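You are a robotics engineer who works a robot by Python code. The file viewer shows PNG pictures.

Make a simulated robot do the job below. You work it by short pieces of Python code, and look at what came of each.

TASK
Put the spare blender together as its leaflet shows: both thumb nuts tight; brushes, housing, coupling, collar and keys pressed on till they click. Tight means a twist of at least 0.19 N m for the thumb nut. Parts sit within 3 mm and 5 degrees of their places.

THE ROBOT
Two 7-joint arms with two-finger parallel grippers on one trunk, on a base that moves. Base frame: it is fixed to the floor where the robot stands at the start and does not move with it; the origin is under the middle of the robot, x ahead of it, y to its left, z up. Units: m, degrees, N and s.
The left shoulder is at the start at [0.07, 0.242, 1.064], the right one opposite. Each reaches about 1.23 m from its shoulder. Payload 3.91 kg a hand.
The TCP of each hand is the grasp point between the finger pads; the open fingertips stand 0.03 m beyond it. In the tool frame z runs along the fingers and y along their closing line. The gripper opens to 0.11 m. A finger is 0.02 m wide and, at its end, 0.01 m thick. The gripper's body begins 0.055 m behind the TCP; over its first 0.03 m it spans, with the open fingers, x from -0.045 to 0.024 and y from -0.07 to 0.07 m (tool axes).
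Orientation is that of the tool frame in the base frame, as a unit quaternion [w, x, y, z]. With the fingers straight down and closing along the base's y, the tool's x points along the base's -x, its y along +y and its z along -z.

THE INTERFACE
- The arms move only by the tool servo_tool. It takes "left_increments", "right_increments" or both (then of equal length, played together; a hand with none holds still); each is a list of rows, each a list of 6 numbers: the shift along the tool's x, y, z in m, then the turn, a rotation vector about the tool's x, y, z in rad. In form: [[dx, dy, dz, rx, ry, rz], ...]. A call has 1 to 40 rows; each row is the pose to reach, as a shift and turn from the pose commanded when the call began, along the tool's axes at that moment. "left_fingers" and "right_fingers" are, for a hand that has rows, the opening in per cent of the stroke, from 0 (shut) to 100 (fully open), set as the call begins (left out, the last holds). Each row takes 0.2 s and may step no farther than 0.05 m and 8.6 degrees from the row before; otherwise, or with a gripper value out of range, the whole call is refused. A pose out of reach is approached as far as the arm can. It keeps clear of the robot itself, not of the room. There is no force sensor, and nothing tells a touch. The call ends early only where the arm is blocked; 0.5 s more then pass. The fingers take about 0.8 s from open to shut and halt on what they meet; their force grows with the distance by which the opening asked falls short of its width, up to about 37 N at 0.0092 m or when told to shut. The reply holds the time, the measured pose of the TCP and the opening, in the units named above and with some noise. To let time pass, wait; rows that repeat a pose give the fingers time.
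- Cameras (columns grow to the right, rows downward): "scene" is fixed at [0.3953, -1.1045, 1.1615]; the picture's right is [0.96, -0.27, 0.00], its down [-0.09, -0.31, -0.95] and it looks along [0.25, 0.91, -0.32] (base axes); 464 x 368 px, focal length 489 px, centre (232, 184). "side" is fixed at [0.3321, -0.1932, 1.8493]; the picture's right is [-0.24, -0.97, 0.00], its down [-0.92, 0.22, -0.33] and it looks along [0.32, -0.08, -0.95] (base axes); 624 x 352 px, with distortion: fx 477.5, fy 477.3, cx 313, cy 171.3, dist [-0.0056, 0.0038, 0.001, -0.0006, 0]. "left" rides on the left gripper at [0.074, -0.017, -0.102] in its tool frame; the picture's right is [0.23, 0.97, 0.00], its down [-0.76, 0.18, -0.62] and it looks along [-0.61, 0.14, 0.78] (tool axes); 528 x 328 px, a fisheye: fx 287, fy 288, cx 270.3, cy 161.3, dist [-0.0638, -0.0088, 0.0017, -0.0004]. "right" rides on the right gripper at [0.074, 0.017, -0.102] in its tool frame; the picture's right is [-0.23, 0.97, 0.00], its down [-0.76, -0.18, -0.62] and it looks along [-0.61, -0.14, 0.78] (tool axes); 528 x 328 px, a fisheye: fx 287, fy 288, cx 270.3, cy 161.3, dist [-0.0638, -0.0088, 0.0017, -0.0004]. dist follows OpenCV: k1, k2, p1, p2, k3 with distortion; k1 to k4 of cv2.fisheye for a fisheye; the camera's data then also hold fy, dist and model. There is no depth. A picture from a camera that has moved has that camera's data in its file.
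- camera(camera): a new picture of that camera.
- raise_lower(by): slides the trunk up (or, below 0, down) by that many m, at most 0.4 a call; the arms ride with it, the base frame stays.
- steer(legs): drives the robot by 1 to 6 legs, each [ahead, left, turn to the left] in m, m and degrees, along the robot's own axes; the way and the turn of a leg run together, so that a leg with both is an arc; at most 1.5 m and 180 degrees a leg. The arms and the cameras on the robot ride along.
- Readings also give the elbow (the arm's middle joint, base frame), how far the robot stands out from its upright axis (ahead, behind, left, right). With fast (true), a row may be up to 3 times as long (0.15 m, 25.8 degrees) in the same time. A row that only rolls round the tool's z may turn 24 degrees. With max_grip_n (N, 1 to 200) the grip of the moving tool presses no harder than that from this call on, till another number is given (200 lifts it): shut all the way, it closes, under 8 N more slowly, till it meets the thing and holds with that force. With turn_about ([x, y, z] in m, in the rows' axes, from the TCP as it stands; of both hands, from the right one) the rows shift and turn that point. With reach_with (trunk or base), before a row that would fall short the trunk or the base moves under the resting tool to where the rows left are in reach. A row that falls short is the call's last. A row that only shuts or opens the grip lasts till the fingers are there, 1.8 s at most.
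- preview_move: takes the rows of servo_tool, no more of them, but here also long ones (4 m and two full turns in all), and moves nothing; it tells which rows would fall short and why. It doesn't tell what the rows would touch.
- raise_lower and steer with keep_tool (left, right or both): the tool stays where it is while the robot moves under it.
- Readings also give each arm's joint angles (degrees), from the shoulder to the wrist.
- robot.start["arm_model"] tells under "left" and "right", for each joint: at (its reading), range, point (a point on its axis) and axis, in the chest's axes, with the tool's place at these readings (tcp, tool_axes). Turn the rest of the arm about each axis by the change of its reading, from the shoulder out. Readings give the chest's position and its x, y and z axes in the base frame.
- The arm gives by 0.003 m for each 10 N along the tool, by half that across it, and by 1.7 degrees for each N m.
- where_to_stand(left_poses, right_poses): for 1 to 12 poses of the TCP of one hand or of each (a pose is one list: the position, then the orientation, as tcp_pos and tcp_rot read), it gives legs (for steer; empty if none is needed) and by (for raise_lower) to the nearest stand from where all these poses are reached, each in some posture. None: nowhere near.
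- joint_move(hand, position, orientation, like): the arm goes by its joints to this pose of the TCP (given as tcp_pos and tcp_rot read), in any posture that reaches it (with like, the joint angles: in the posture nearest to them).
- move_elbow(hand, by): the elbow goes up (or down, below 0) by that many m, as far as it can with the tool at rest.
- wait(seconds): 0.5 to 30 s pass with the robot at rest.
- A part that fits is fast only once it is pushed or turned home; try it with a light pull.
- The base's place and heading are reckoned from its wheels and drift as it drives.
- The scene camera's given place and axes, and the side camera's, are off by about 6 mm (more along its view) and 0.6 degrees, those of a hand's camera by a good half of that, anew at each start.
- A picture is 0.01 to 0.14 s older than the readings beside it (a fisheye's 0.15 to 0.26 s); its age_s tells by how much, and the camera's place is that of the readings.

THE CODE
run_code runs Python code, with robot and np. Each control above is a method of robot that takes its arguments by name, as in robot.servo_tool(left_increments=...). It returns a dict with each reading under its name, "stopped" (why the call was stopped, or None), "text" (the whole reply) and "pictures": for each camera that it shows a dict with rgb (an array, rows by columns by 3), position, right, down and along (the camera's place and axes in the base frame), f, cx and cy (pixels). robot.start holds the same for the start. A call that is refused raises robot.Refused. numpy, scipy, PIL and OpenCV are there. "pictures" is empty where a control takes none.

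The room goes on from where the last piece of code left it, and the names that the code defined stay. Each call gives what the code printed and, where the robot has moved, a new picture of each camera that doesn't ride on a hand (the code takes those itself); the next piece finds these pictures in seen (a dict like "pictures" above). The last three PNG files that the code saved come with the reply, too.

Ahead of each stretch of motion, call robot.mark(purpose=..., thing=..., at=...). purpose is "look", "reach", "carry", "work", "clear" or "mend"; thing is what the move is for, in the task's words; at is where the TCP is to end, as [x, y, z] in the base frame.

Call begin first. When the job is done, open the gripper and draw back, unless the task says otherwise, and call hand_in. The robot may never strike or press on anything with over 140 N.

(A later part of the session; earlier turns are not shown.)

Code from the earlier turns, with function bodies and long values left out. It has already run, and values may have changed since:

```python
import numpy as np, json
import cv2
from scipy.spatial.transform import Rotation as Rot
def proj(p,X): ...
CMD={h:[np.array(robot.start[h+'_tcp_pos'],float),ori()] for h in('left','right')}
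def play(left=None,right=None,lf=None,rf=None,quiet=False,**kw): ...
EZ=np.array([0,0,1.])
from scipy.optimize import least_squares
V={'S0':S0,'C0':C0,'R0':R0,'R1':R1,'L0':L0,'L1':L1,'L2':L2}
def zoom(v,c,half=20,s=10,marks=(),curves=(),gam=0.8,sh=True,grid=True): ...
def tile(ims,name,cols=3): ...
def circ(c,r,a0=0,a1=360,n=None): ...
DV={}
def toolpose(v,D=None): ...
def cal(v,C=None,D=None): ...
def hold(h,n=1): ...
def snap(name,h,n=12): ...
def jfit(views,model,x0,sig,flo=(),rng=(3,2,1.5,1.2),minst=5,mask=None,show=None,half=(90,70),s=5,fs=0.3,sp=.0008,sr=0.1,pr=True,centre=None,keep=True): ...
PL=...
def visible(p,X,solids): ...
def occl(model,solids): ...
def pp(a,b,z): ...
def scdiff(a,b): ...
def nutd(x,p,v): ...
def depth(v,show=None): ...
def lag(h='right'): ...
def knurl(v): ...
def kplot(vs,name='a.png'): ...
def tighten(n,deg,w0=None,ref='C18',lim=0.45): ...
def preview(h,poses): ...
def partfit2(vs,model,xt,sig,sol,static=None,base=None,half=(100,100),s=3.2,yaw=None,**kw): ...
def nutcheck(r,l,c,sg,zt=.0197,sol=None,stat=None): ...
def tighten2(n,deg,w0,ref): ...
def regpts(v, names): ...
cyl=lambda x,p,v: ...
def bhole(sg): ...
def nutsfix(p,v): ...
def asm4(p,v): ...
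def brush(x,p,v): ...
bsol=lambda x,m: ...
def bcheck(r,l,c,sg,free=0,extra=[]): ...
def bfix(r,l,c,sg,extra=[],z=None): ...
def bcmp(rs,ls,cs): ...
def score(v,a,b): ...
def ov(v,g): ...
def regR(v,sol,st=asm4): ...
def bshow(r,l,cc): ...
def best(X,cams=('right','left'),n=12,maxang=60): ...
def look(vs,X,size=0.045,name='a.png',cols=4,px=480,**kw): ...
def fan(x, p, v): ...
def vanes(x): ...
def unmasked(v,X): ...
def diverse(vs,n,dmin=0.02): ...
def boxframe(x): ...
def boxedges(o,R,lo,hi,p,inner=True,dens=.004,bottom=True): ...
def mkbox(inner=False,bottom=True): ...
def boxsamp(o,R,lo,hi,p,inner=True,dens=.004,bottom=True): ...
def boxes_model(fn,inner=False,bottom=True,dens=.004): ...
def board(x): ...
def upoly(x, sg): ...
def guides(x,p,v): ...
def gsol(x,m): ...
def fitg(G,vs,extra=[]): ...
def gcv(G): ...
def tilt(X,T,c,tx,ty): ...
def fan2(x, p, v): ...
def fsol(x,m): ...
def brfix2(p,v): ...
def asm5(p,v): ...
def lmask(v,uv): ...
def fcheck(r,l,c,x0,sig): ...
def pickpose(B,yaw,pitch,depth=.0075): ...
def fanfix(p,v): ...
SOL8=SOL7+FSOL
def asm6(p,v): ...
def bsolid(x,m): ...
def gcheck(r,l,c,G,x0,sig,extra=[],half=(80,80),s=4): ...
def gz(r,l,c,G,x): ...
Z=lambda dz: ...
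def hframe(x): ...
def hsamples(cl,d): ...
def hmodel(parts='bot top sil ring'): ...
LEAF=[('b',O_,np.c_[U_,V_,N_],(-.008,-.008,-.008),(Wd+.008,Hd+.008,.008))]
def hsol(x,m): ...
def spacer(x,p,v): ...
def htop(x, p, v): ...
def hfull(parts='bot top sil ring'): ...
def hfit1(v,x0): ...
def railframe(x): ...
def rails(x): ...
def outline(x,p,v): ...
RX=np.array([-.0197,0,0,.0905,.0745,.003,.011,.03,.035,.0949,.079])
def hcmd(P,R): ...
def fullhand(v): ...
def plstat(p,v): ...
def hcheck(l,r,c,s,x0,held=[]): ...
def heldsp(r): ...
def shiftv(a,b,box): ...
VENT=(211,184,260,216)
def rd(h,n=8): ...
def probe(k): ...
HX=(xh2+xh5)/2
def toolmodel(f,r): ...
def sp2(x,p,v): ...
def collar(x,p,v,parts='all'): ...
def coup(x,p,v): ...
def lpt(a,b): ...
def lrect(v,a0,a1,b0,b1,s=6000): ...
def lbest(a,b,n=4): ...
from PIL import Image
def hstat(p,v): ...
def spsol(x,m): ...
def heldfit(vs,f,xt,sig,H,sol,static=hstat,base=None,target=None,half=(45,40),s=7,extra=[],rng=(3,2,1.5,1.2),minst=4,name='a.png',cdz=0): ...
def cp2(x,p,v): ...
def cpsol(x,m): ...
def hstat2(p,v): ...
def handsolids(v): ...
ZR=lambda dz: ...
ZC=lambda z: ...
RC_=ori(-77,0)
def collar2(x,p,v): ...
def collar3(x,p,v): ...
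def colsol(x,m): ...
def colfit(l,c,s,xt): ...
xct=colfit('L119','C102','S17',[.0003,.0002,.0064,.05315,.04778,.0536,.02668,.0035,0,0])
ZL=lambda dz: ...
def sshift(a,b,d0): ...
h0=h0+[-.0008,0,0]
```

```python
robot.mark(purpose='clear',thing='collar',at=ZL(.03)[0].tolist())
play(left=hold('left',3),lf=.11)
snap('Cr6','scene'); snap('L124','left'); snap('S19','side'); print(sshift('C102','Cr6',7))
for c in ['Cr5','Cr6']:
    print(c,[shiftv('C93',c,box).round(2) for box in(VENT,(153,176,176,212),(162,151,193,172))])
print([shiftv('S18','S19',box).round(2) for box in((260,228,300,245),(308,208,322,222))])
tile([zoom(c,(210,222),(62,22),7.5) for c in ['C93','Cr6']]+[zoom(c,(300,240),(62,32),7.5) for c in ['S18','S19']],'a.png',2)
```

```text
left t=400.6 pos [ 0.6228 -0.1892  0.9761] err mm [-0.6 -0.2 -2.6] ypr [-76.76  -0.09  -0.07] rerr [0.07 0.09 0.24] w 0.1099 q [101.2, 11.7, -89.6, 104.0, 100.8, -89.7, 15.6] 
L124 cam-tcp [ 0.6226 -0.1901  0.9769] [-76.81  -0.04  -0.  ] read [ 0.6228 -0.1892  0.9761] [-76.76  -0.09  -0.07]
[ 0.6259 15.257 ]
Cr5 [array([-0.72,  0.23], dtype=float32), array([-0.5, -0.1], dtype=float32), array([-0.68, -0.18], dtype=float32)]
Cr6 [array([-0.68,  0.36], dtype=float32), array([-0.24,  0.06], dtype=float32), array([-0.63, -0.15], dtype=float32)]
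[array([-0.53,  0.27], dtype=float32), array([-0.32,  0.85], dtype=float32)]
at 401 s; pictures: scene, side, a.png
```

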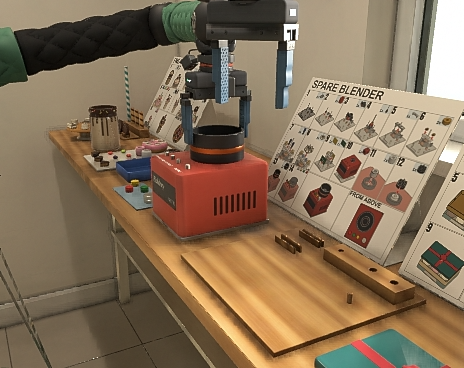

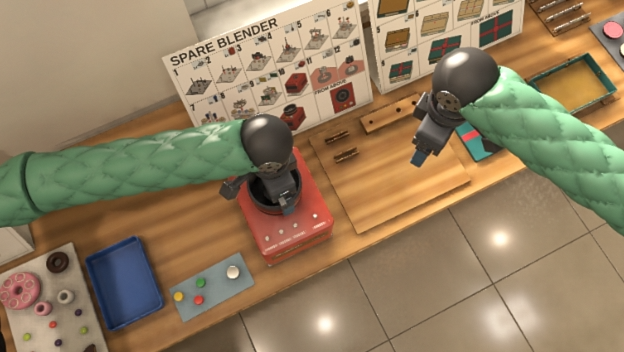

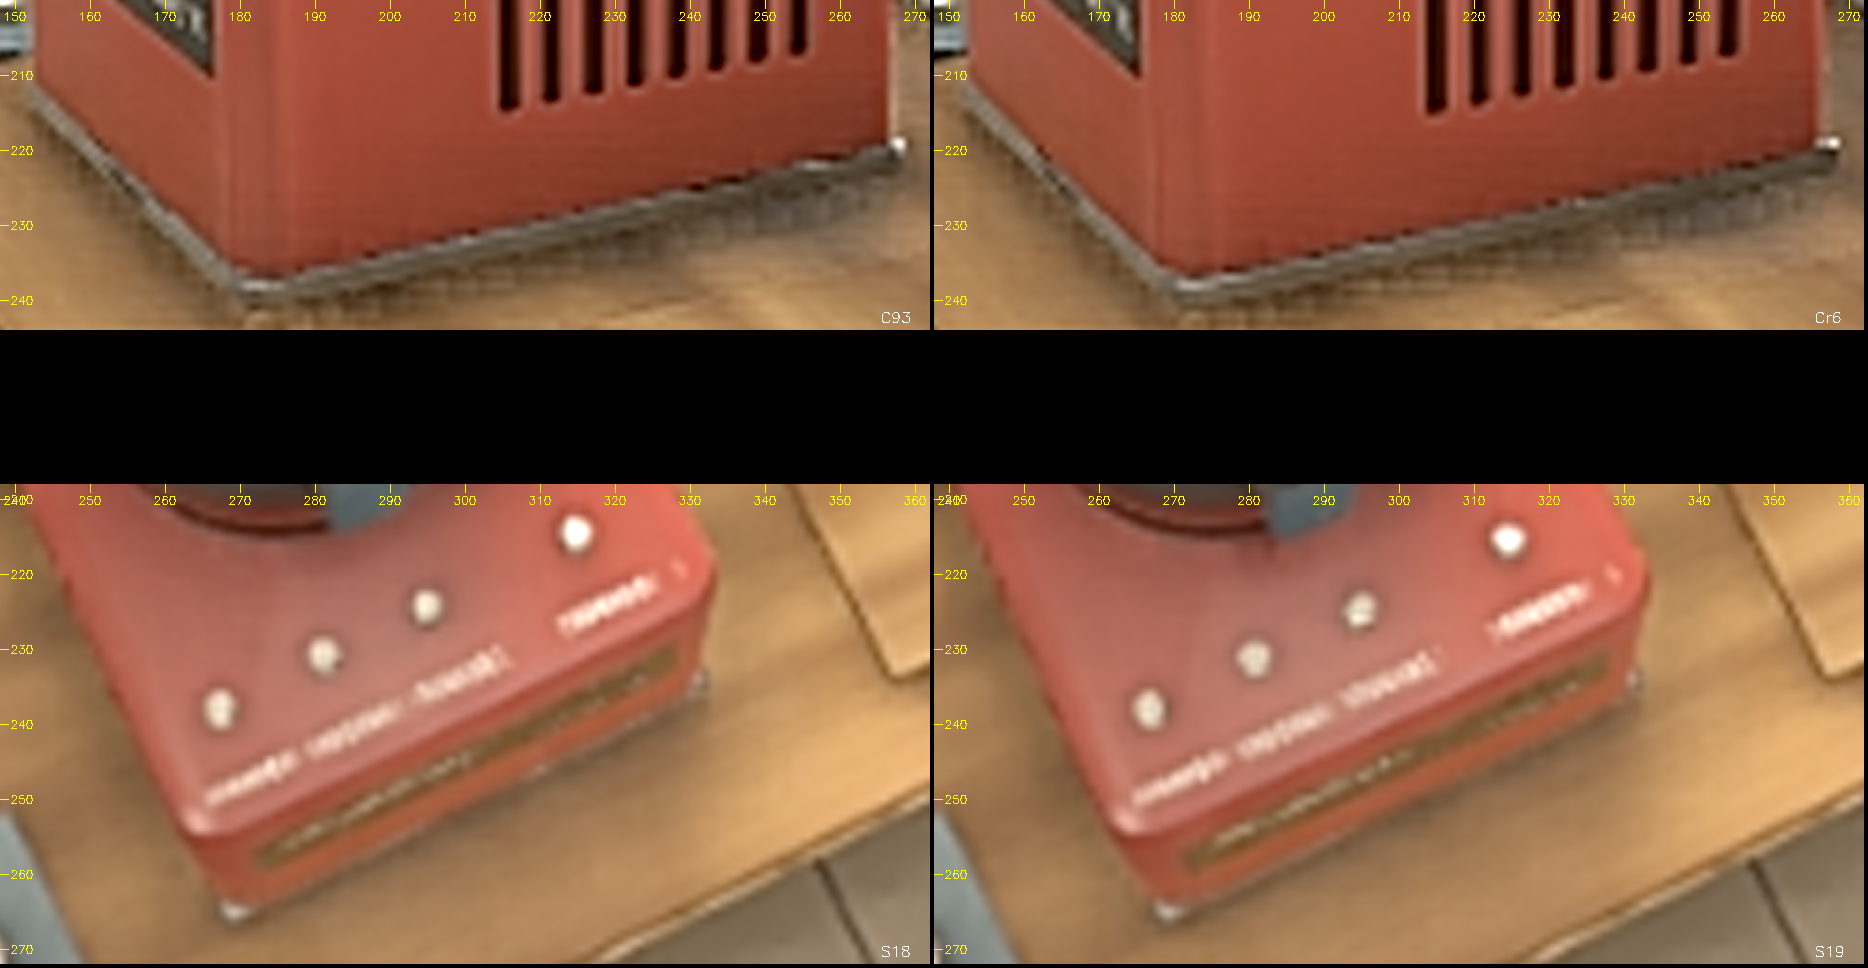

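```python
print(PL)
tile([zoom(c,(183,235),(14,10),17,gam=.7) for c in ['C93','Cr3','Cr4','Cr6']]+[zoom(c,(264,219),(14,10),17,gam=.7) for c in ['C93','Cr3','Cr4','Cr6']]+[zoom(c,(328,234),(14,10),17,gam=.7) for c in ['S13','S17','S18','S19']]+[zoom(c,(270,262),(14,10),17,gam=.7) for c in ['S13','S17','S18','S19']],'a.png',4)
```

```text
[ 0.6231 -0.1892  0.7911  0.2201  0.044   0.0028  0.0955  0.0096  0.0133 -0.1146  0.0752  0.0791]
at 401 s; pictures: a.png
```

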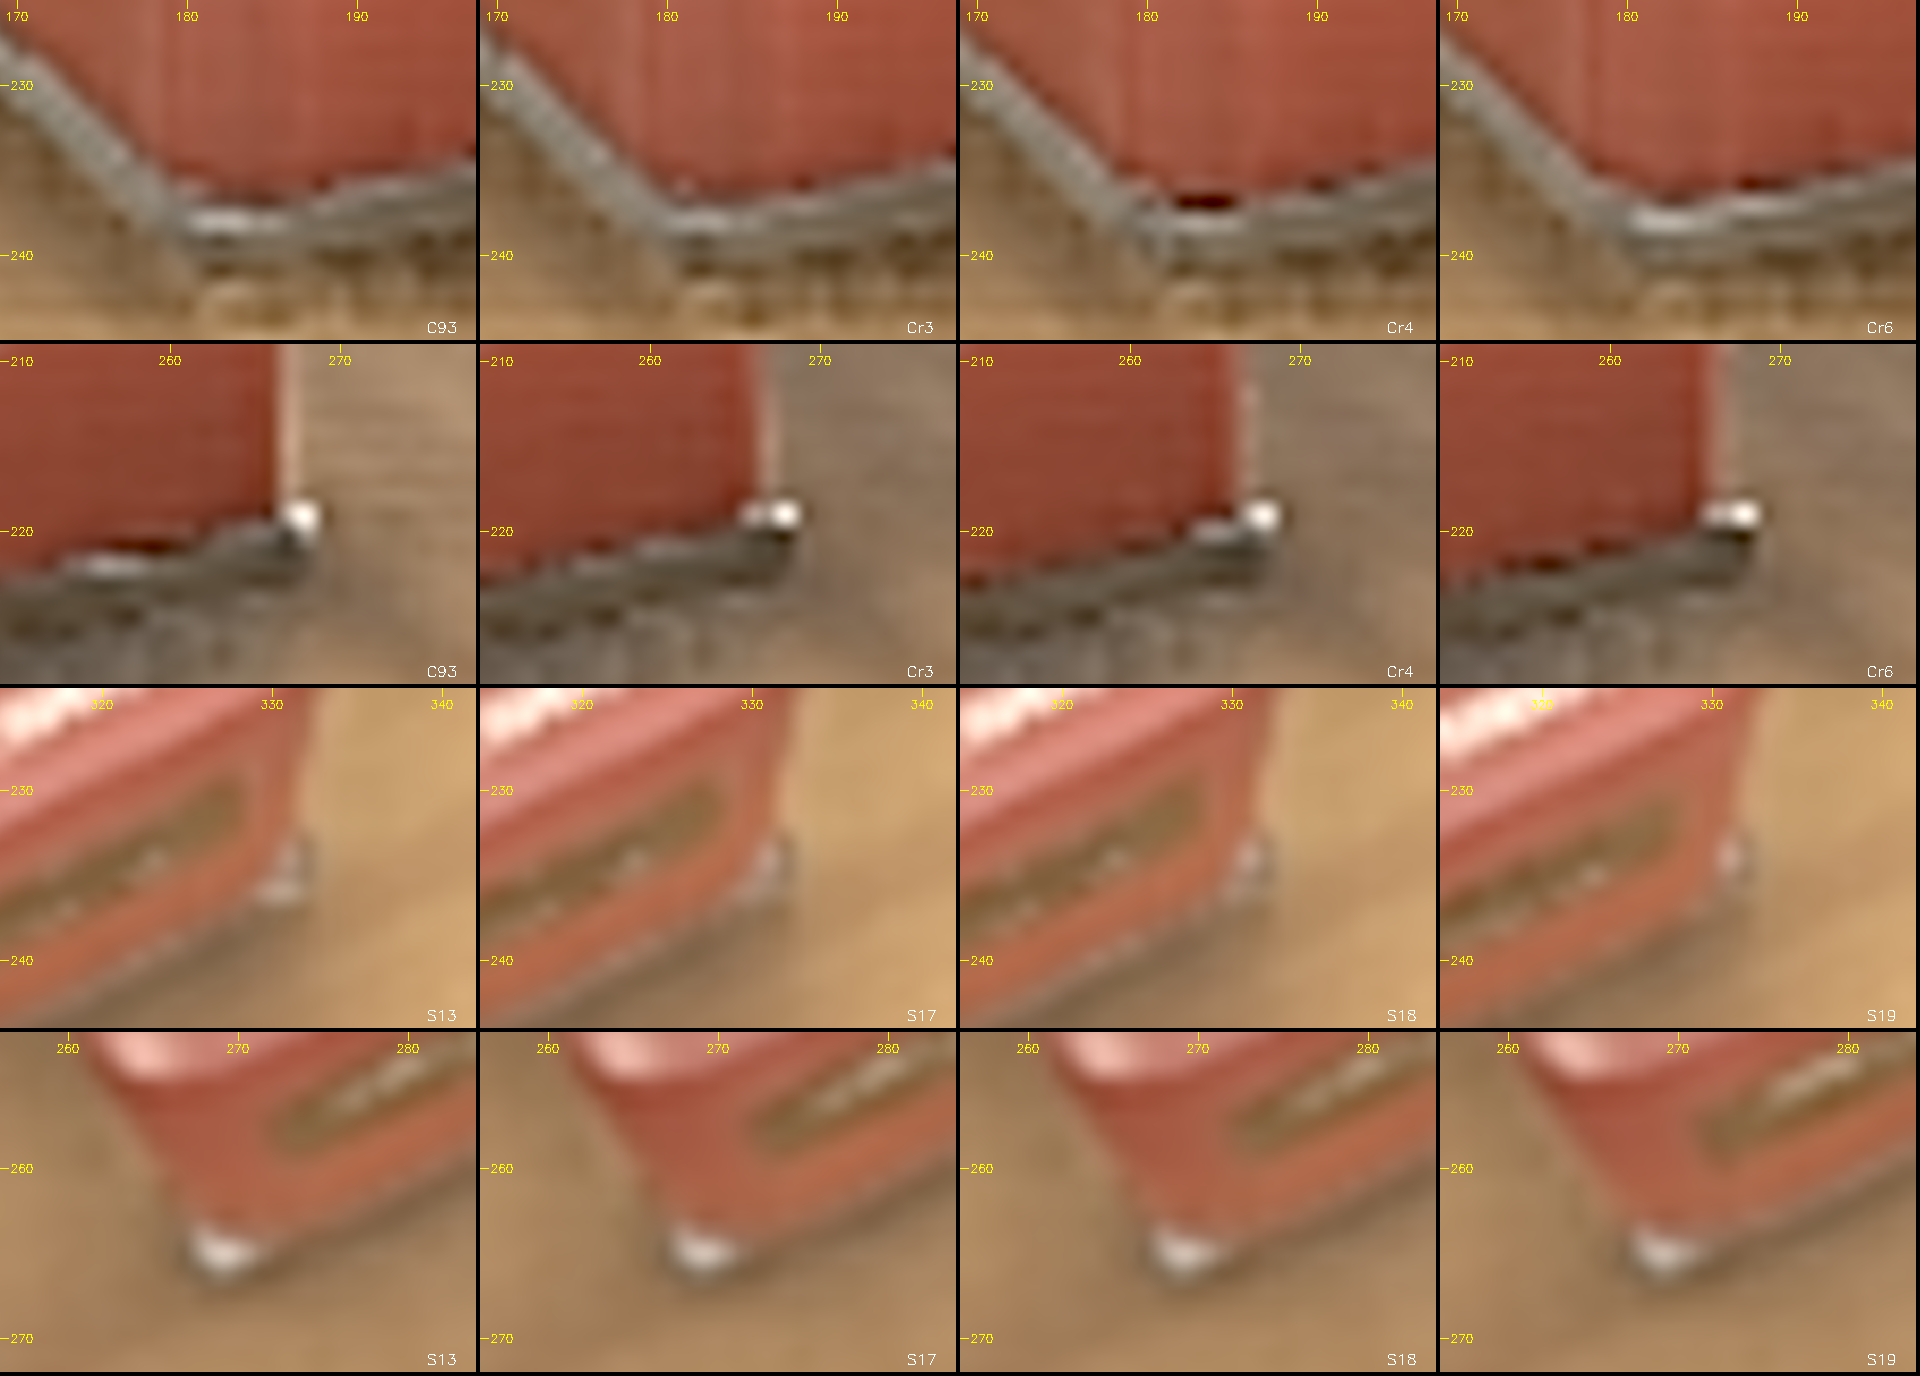

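```python
snap('R144','right')
COL=[('c',np.array([.6231,-.1891,.968]),.056,.056)]
def hpose(c,s,r,l,x0=HX,pr=True):
    hl=fullhand(l)+fullhand(r)+COL; m=occl(hfull(),hl+LEAF); m2=occl(lambda x,p,v:plstat(p,v),hl+hsol(HX,.002)+LEAF)
    DV.pop(r,None)
    x=jfit([c,s],m,x0,[.002,.002,.002,.03,.01,.01]+[0]*18,minst=4,rng=(2.5,2,1.5,1.2),pr=False)
    print(c,'xyz',((x[:3]-HX[:3])*1e3).round(2),'yaw %.2f'%np.degrees(x[3]),'tilt',np.degrees(x[4:6]).round(2)); return x
for c,s,l in(('C102','S17','L119'),('Cr3','S18','L121'),('Cr6','S19','L124')): xh6=hpose(c,s,'R143',l)
# plate yaw from the views with the housing lifted
def plm(x,p,v):
    X,T=outline(RX,p,v); R=Rot.from_euler('z',x[2]).as_matrix(); o=np.array([.6231,-.1891,0]); return (X-o)@R.T+o+[x[0],x[1],0],T@R.T
for c,s,r,l,dz in(('C90','S12','R131','L105',.041),('C85','S10','R129','L100',.029)):
    xx=HX.copy(); xx[2]+=dz
    m=occl(plm,hsol(xx,.003)+fullhand(r)+fullhand(l)+SOL8)
    jfit([c,s],m,[0,0,0.],[.002,.002,.02],minst=4)
print(RX)
tile([zoom('R143',(264,164),(264,164),1.8),zoom('R144',(264,164),(264,164),1.8)],'a.png',2)
```

```text
R144 cam-tcp [ 0.6001 -0.4713  1.0885] [44.81 -0.07  0.08] read [ 0.6007 -0.4705  1.0896] [44.77 -0.11  0.04]
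C102 xyz [ 0.14 -0.18  0.18] yaw 13.10 tilt [ 0.25 -0.01]
Cr3 xyz [ 0.14 -0.22  0.24] yaw 13.06 tilt [0.28 0.02]
Cr6 xyz [-0.14 -0.6   0.19] yaw 12.32 tilt [0.25 0.07]
fit [0.00018, -0.00296, -0.00308] sd [0.21, 0.48, 3.73] [('C90', 67, 0.25), ('S12', 32, 0.2)]
fit [-4e-05, -0.00295, -0.00307] sd [0.23, 0.5, 4.02] [('C85', 61, 0.25), ('S10', 30, 0.21)]
[-0.0197  0.      0.      0.0905  0.0745  0.003   0.011   0.03    0.035   0.0949  0.079 ]
at 401 s; pictures: a.png
```

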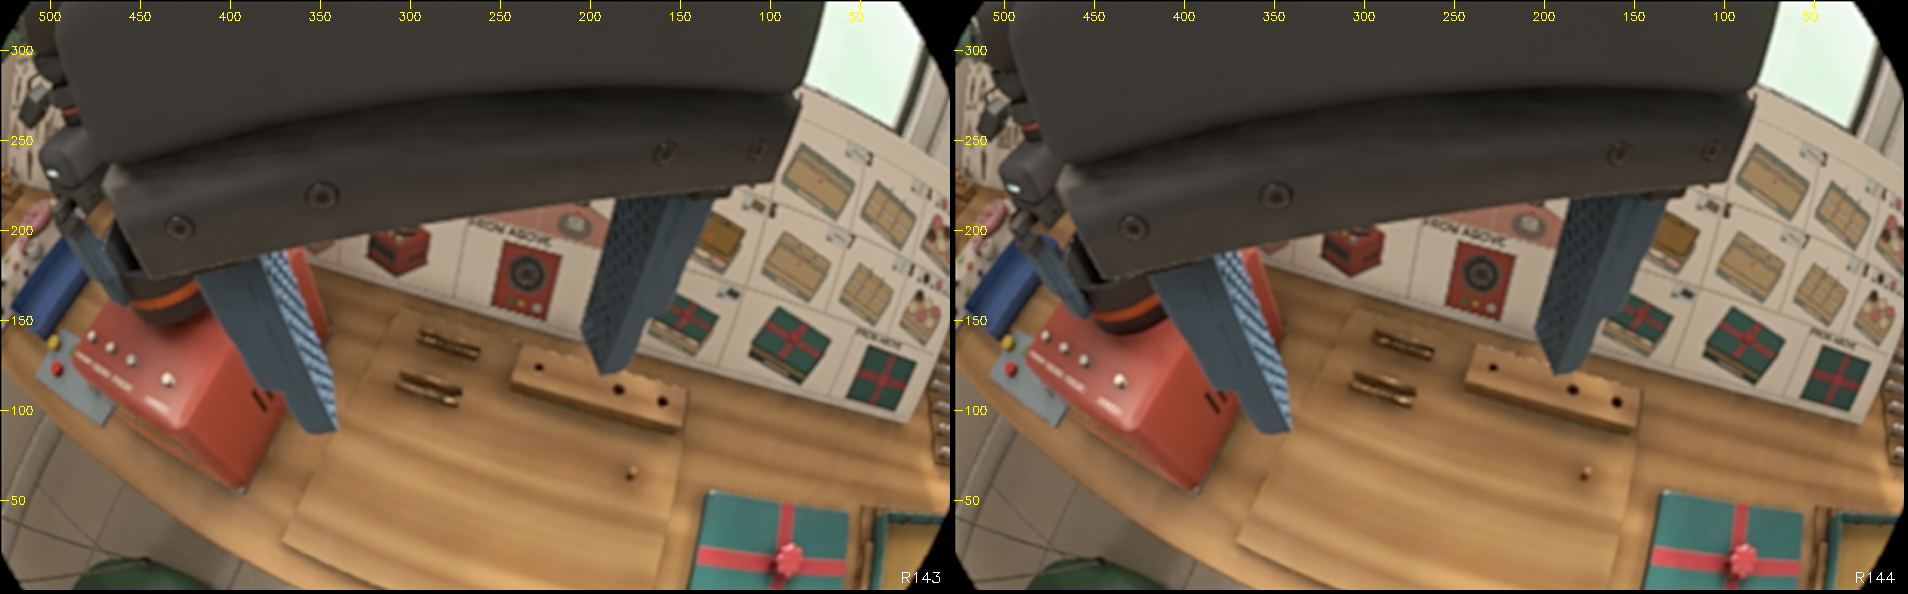

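```python
robot.mark(purpose='work',thing='collar',at=CMD['left'][0].tolist())
play(left=hold('left',4),lf=0.0,max_grip_n=2)
snap('Cs0','scene'); snap('L125','left'); snap('S20','side')
b0=CMD['left'][0].copy(); eY=np.array([-.218,.976,0])
play(left=[(b0+eY*d,RC_) for d in(.0008,.0016,.0024,.003,.003)])
snap('Cs1','scene'); snap('L126','left'); snap('S21','side')
for c in('Cr6','Cs0','Cs1'):
    print(c,'stripe mm',sshift('C102',c,7).round(2),'vent px',shiftv('C93',c,VENT).round(2),'pins px',shiftv('C93',c,(162,151,193,172)).round(2))
for l in('L124','L125','L126'):
    print(l,'rim',shiftv('L124',l,(215,15,330,60)).round(2),'coupling',shiftv('L124',l,(246,92,298,138)).round(2),'ring',shiftv('L124',l,(245,66,300,90)).round(2))
tile([zoom(l,(272,98),(50,50),6.2,gam=.5) for l in('L124','L125','L126')],'a.png',3)
```

```text
left t=402.0 pos [ 0.6229 -0.1904  0.9765] err mm [-0.5 -1.4 -2.2] ypr [-76.68  -0.34  -0.12] rerr [0.3  0.2  0.32] w 0.1045 q [101.2, 11.6, -89.7, 103.9, 100.8, -89.9, 15.6] 
L125 cam-tcp [ 0.6234 -0.191   0.9763] [-76.77  -0.15  -0.06] read [ 0.6229 -0.1904  0.9765] [-76.68  -0.34  -0.12]
left t=403.2 pos [ 0.622  -0.1867  0.9758] err mm [-0.7 -0.6 -2.9] ypr [-76.68  -0.     0.  ] rerr [0.   0.   0.32] w 0.105 q [101.1, 12.1, -89.5, 104.4, 100.7, -89.7, 15.7] 
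L126 cam-tcp [ 0.6212 -0.1883  0.9765] [-76.67   0.02   0.01] read [ 0.622  -0.1867  0.9758] [-76.68  -0.     0.  ]
Cr6 stripe mm [ 0.63 15.26] vent px [-0.68  0.36] pins px [-0.63 -0.15]
Cs0 stripe mm [ 0.78 15.32] vent px [-0.65  0.38] pins px [-0.58 -0.18]
Cs1 stripe mm [ 0.67 14.79] vent px [-0.81  0.01] pins px [-0.8 -0.3]
L124 rim [-0.  0.] coupling [ 0. -0.] ring [-0.  0.]
L125 rim [-0.57  1.24] coupling [-0.98  0.83] ring [-0.9   1.04]
L126 rim [-0.7   1.39] coupling [-1.35  2.4 ] ring [-0.8   1.78]
at 403 s; pictures: scene, side, a.png
```

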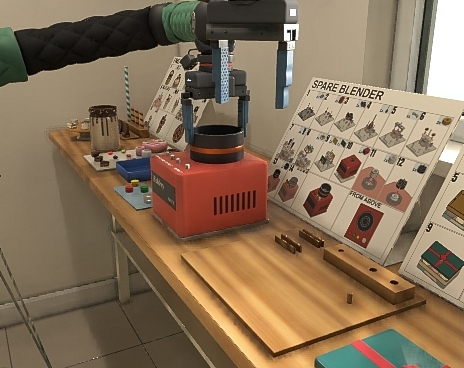

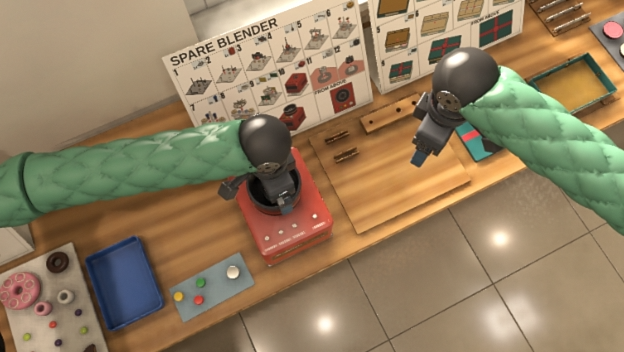

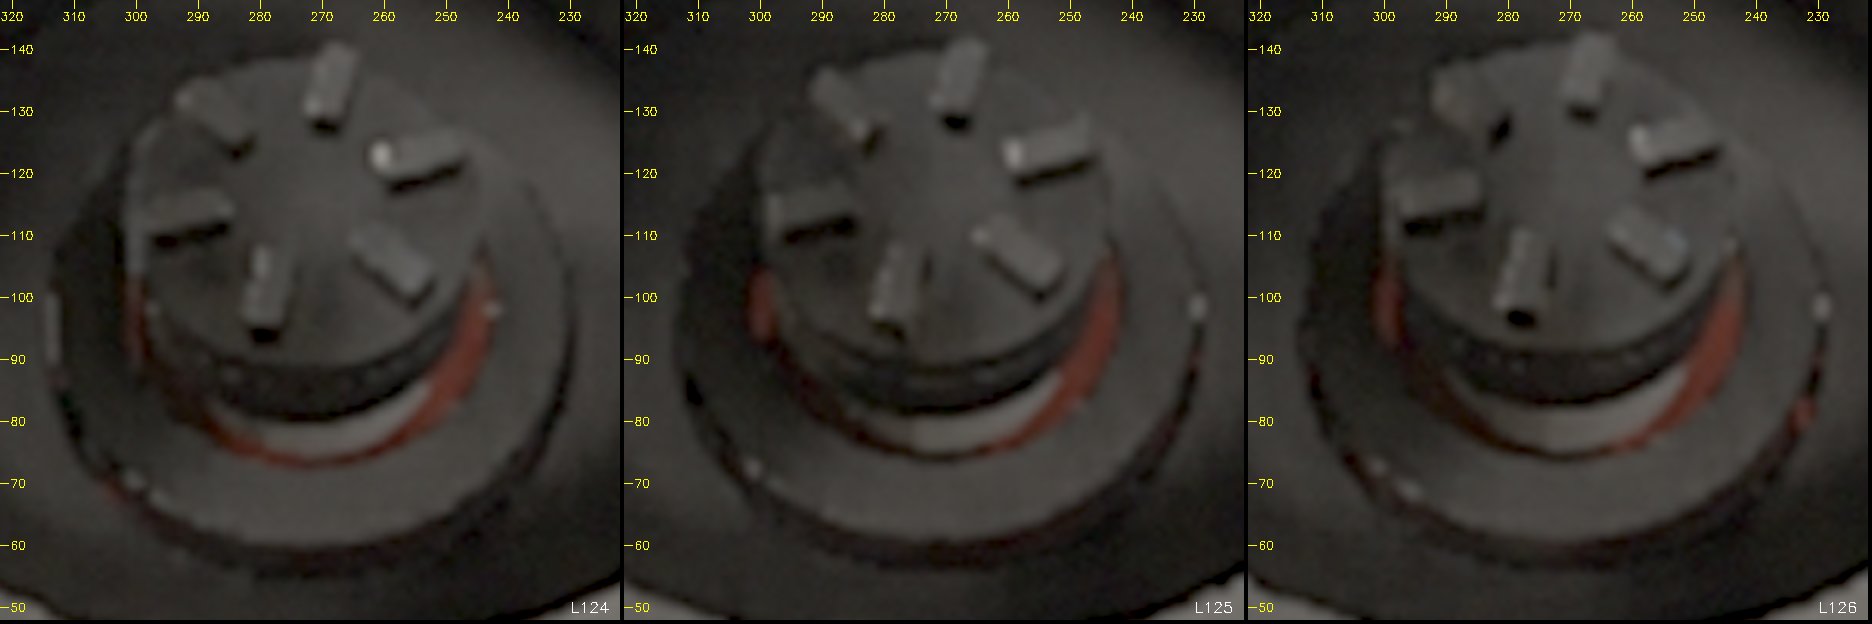

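```python
play(left=hold('left',3),lf=.11)
snap('Cs2','scene'); snap('L127','left'); snap('S22','side')
for c in('Cr6','Cs0','Cs1','Cs2'):
    print(c,'stripe mm',sshift('C102',c,7).round(2),'vent px',shiftv('C93',c,VENT).round(2),'pins px',shiftv('C93',c,(162,151,193,172)).round(2),'palm',shiftv('Cr6',c,(196,62,212,88)).round(2))
for s in('S19','S20','S21','S22'):
    print(s,'pins',shiftv('S19',s,(260,228,300,245)).round(2),shiftv('S19',s,(308,208,322,222)).round(2),'hand',shiftv('S19',s,(218,170,242,197)).round(2),shiftv('S19',s,(272,178,298,200)).round(2))
for l in('L124','L125','L126','L127'):
    DV.pop(l,None); t,R=toolpose(l)
    def ringin(x,p,v):
        o=np.array([x[0],x[1],.9227]); d=p['position']-o; az=np.degrees(np.arctan2(d[1],d[0])); return circ(o-.0003*EZ,HX[12],az-50,az+50,24)
    def rim(x,p,v):
        o=np.array([x[0],x[1],.9653]); d=p['position']-o; az=np.degrees(np.arctan2(d[1],d[0])); return circ(o-.0004*EZ,.0481,az-60,az+60,40)
    def cb(x,p,v):
        o=np.array([x[0],x[1],.9274]); d=p['position']-o; az=np.degrees(np.arctan2(d[1],d[0])); return circ(o,.0156,az-35,az+35,16)
    r=[jfit([l],m,[.623,-.1893],[.003,.003],minst=2,pr=False,rng=(3,2,1.5)) for m in(ringin,rim,cb)]
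    print(l,'rim-ring',((r[1]-r[0])*1e3).round(2),'ring-coupling',((r[0]-r[2])*1e3).round(2),'coupling in tool',(R.T@(np.r_[r[2],.9274]-t)*1e3).round(2),'leaflet px',shiftv('L124',l,(400,30,480,150)).round(2))
```

```text
left t=404.3 pos [ 0.6225 -0.1853  0.977 ] err mm [-0.2  0.8 -1.7] ypr [-76.93  -0.11  -0.23] rerr [0.05 0.25 0.07] w 0.1103 q [101.1, 12.1, -89.5, 104.4, 100.8, -89.9, 15.4] 
L127 cam-tcp [ 0.6217 -0.1863  0.9758] [-76.96  -0.06  -0.14] read [ 0.6225 -0.1853  0.977 ] [-76.93  -0.11  -0.23]
Cr6 stripe mm [ 0.63 15.26] vent px [-0.68  0.36] pins px [-0.63 -0.15] palm [ 0. -0.]
Cs0 stripe mm [ 0.78 15.32] vent px [-0.65  0.38] pins px [-0.58 -0.18] palm [0.28 0.04]
Cs1 stripe mm [ 0.67 14.79] vent px [-0.81  0.01] pins px [-0.8 -0.3] palm [-0.41 -0.21]
Cs2 stripe mm [ 0.4  15.15] vent px [-0.79  0.21] pins px [-0.69 -0.21] palm [-0.52 -0.14]
S19 pins [-0. -0.] [-0. -0.] hand [0. 0.] [ 0. -0.]
S20 pins [0.05 0.02] [0.01 0.18] hand [ 0.22 -0.54] [-0.08 -0.57]
S21 pins [-0.2   0.16] [-0.4   0.34] hand [-1.61  0.29] [-1.32  0.11]
S22 pins [-0.14  0.12] [-0.43  0.26] hand [-2.24  0.42] [-1.88  0.71]
L124 rim-ring [ 0.15 -0.02] ring-coupling [-0.53  0.  ] coupling in tool [ 0.29  0.99 49.54] leaflet px [ 0. -0.]
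L125 rim-ring [0.39 0.04] ring-coupling [ 1.23 -2.17] coupling in tool [ 2.32 -0.59 48.89] leaflet px [-0.54  0.85]
L126 rim-ring [-2.34 -0.05] ring-coupling [1.98 0.99] coupling in tool [-1.23  0.59 49.13] leaflet px [-1.01  1.58]
L127 rim-ring [-1.84 -0.03] ring-coupling [1.76 0.7 ] coupling in tool [-3.3   1.02 48.37] leaflet px [-1.1   3.05]
at 404 s; pictures: scene, side
```

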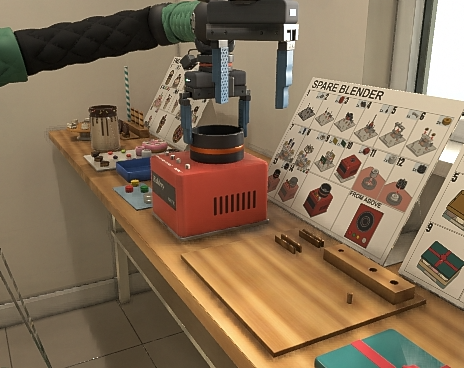

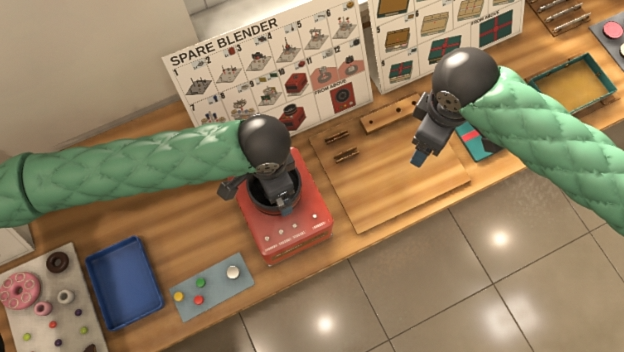

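```python
def wall(v,a,b,up,w0=-.008,w1=.008,s=9000,sv=22000):
    """strip of the picture along the plate's edge a->b (plate coords), rows run along 'up' """
    A=pp(*a,0); B=pp(*b,0); L=np.linalg.norm(B-A); T=np.arange(0,L,1/s); W=np.arange(w1,w0,-1/sv)
    X=A+T[None,:,None]*(B-A)/L+W[:,None,None]*np.array(up); uv=proj(cal(v),X.reshape(-1,3)).reshape(len(W),len(T),2).astype(np.float32)
    im=cv2.remap(V[v]['rgb'].astype(np.float32),uv[...,0],uv[...,1],cv2.INTER_CUBIC); im=(255*np.clip(im/np.percentile(im,99),0,1)**.7).astype(np.uint8)
    im=np.ascontiguousarray(im); im[int(w1*sv),::12]=(0,255,0); cv2.putText(im,v,(5,20),0,.6,(255,255,255),2); return im
ims=[wall(v,(.08,.079),(-.12,.079),EZ,-.005,.005) for v in('L109','L117')]+[wall(v,(-.12,-.079),(.08,-.079),EZ,-.005,.005) for v in('C93','Cr6')]+[wall(v,(-.1146,.10),(-.1146,-.10),EZ,-.005,.005) for v in('R131','R132')]
Image.fromarray(np.vstack([i[:220,:1795] for i in ims])).save('a.png')
tile([zoom(l,(272,98),(50,50),4.7,gam=.45) for l in('L120','L121','L122','L123')],'b.png',4)
```

```text
at 404 s; pictures: a.png, b.png
```

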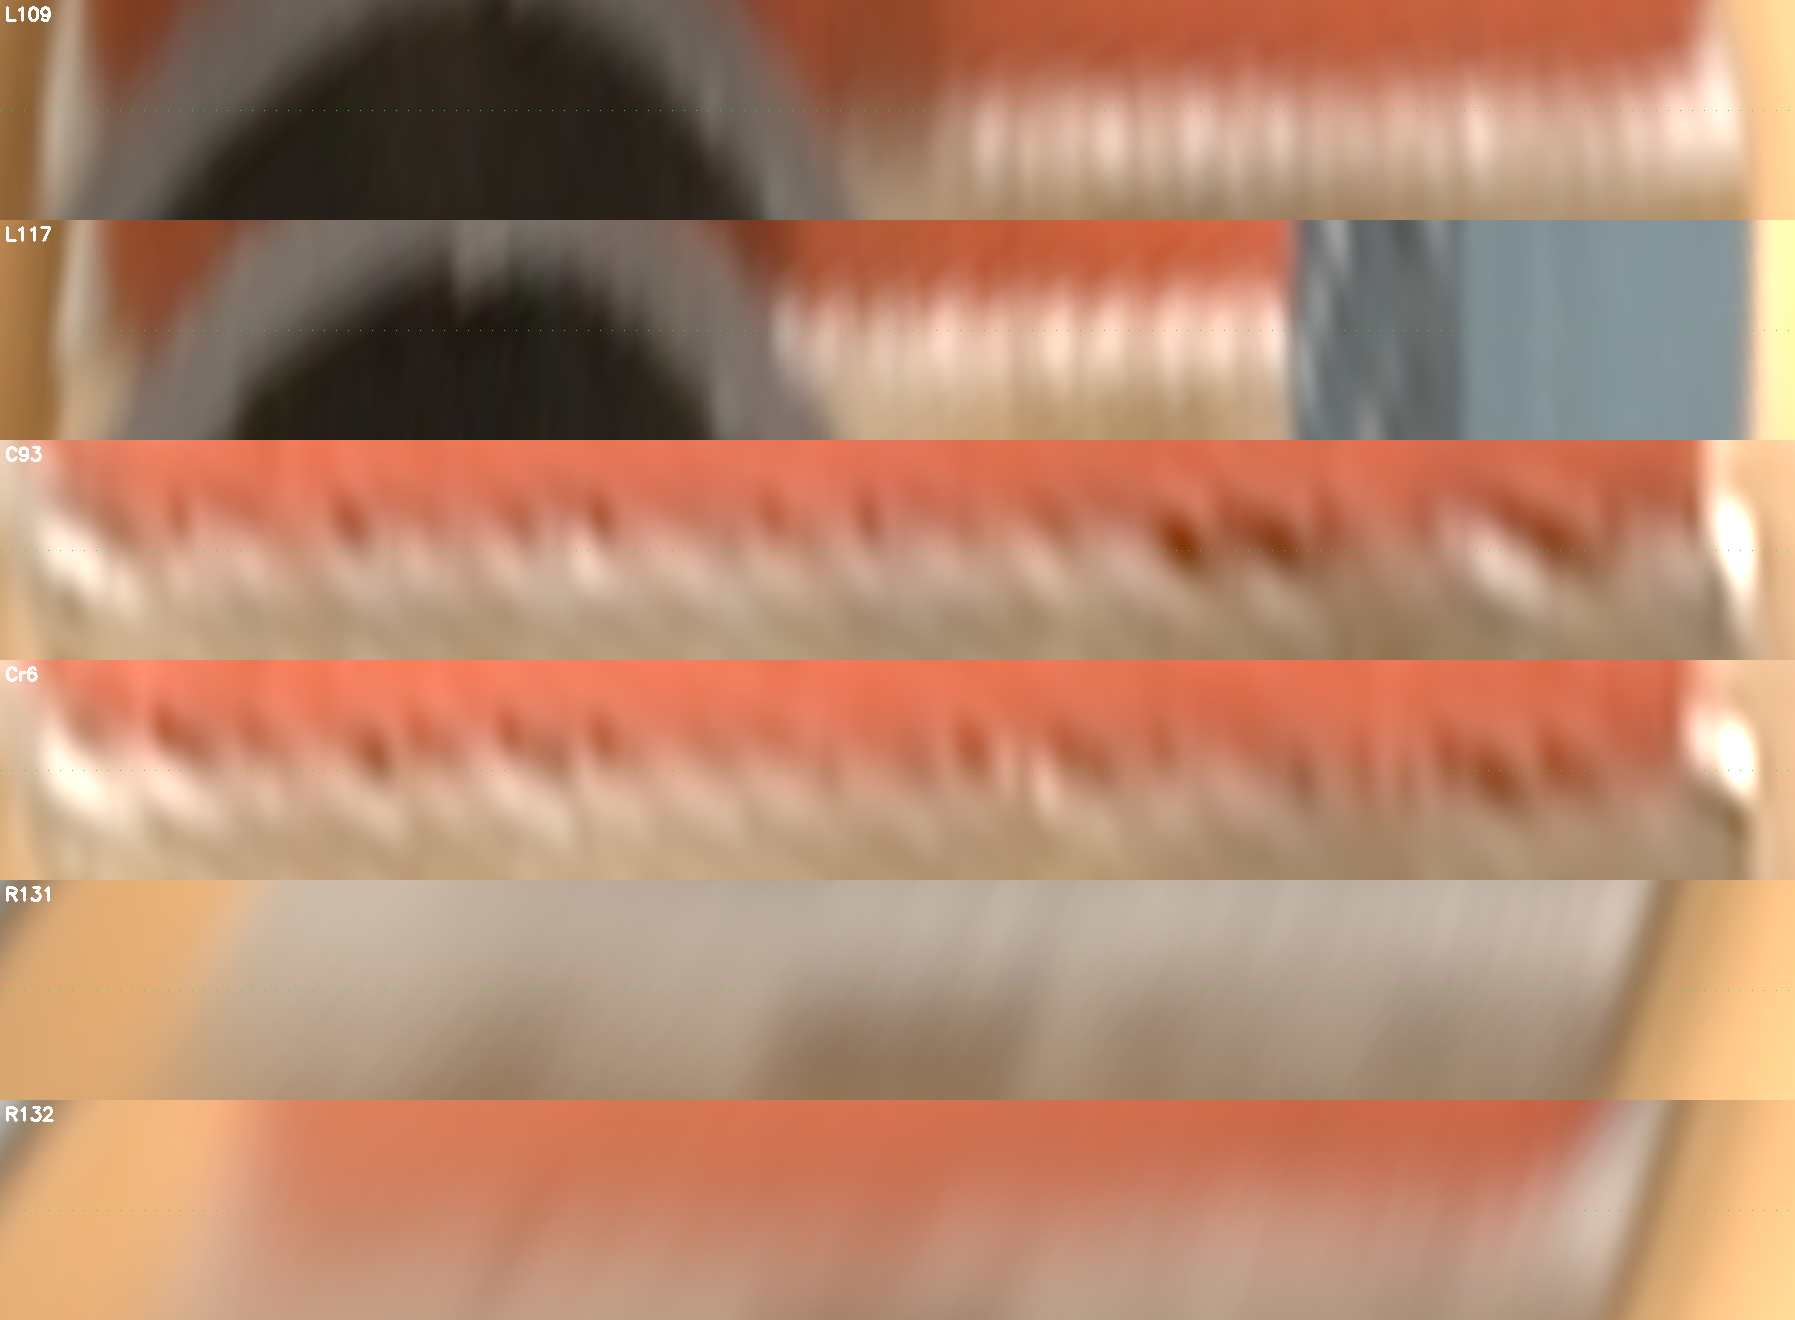

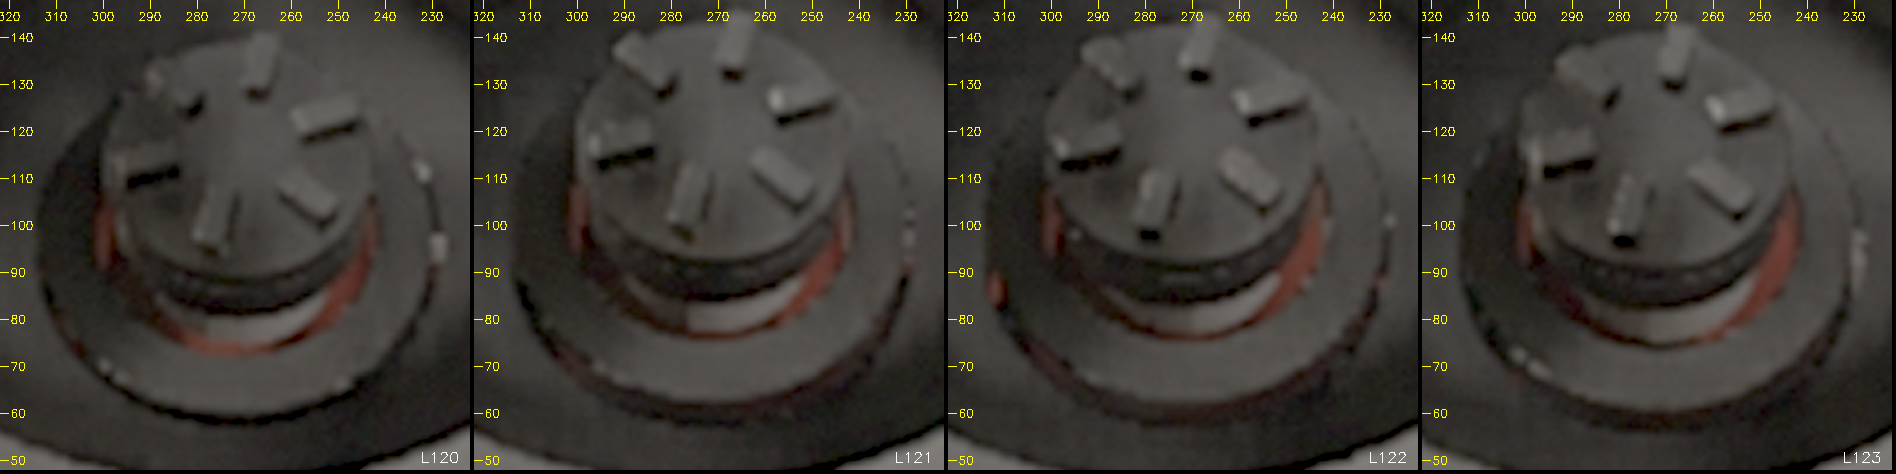

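```python
cs=['C93','C102','C103','Cr0','Cr1','Cr3','Cr4','Cr5','Cr6','Cs0','Cs1','Cs2']
tile([zoom(c,(170,224),(24,18),10,gam=.7) for c in cs],'a.png',4)
# 6-dof change of the housing by direct alignment of its surface texture in the scene camera
def surf():
    o,R=hframe(HX); P=[]
    for a in np.arange(-.066,.05,.0008):
        for z in np.arange(-.088,-.038,.0008): P.append(o+R@[a,-.0799,z])
    for b in np.arange(-.068,.068,.0008):
        for z in np.arange(-.092,-.018,.0008): P.append(o+R@[-.1149,b,z])
    for b in np.arange(-.068,.068,.0008):
        for a in np.arange(-.106,-.074,.0008): P.append(o+R@[a,b,.001])
    return np.array(P)
SP_=surf()
from scipy.ndimage import map_coordinates,gaussian_filter
def prep(v):
    g=np.log(V[v]['rgb'].astype(float)[...,0]+15)+np.log(V[v]['rgb'].astype(float)[...,1]+15); return gaussian_filter(g,.7)-gaussian_filter(g,3)
def hmove(pairs,free=[0,1,2,3,4,5],P=None):
    P=SP_[::3] if P is None else P; c=np.array([.6231,-.1891,.7911])-.02*np.array([.976,.218,0]); dat=[]
    for a,b in pairs:
        p=cal(a); k=visible(p,P,hsol(HX,-.0025)+COL); uv=proj(p,P[k]); dat.append((p,P[k],map_coordinates(prep(a),uv[:,::-1].T,order=3),prep(b)))
    from scipy.ndimage import spline_filter
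    dat=[(p,Q,ref,spline_filter(B,3)) for p,Q,ref,B in dat]
    Rp=hframe(HX)[1]
    def res(z):
        y=np.zeros(6); y[free]=z; o=[]
        for p,Q,ref,B in dat:
            uv=proj(p,(Q-c)@Rot.from_rotvec(Rp@np.radians(y[3:])).as_matrix().T+c+Rp@y[:3]*1e-3); o.append(map_coordinates(B,uv[:,::-1].T,order=3,prefilter=False)-ref)
        return np.r_[np.concatenate(o),z*.05]
    so=least_squares(res,np.zeros(len(free)),loss='soft_l1',f_scale=.05,diff_step=None); y=np.zeros(6); y[free]=so.x
    return y.round(2),round(float(np.std(so.fun)),4)
for c in cs[1:]: print(c,'slide',hmove([('C93',c)],[0,1,5]),'all',hmove([('C93',c)]))
```

```text
C102 slide (array([-0.09, -0.2 ,  0.  ,  0.  ,  0.  , -0.  ]), 0.0696) all (array([-0.01,  0.03, -0.15, -0.  ,  0.03,  0.01]), 0.0691)
C103 slide (array([-0.01, -0.53,  0.  ,  0.  ,  0.  , -0.05]), 0.0738) all (array([-0.03, -0.5 , -0.04, -0.  ,  0.02, -0.04]), 0.0737)
Cr0 slide (array([-0.01, -0.54,  0.  ,  0.  ,  0.  , -0.06]), 0.0923) all (array([-0.01, -0.44, -0.04,  0.02,  0.02, -0.04]), 0.0922)
Cr1 slide (array([-0.  ,  0.01,  0.  ,  0.  ,  0.  , -0.03]), 0.0786) all (array([ 0.  ,  0.06, -0.07, -0.02,  0.02, -0.02]), 0.0785)
Cr3 slide (array([-0.02, -0.03,  0.  ,  0.  ,  0.  , -0.04]), 0.0846) all (array([ 0.02,  0.02, -0.04, -0.01,  0.  , -0.04]), 0.0846)
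Cr4 slide (array([-0.78, -0.87,  0.  ,  0.  ,  0.  , -0.21]), 0.0728) all (array([-0.68, -0.63, -0.19, -0.03,  0.04, -0.2 ]), 0.0725)
Cr5 slide (array([-0.58,  0.02,  0.  ,  0.  ,  0.  , -0.83]), 0.098) all (array([-0.48,  0.23, -0.17, -0.04,  0.03, -0.83]), 0.0983)
Cr6 slide (array([-0.5 , -0.48,  0.  ,  0.  ,  0.  , -1.  ]), 0.095) all (array([-0.36, -0.15, -0.2 , -0.02,  0.03, -0.99]), 0.0949)
Cs0 slide (array([-0.51, -0.55,  0.  ,  0.  ,  0.  , -1.  ]), 0.1013) all (array([-0.4 , -0.25, -0.23, -0.04,  0.05, -0.99]), 0.1013)
Cs1 slide (array([-0.39,  0.82,  0.  ,  0.  ,  0.  , -0.82]), 0.0701) all (array([-0.21,  0.9 , -0.32, -0.2 ,  0.05, -0.88]), 0.0702)
Cs2 slide (array([-0.55,  0.22,  0.  ,  0.  ,  0.  , -0.88]), 0.0743) all (array([-0.29,  0.8 , -0.41, -0.07,  0.07, -0.86]), 0.074)
at 404 s; pictures: a.png
```

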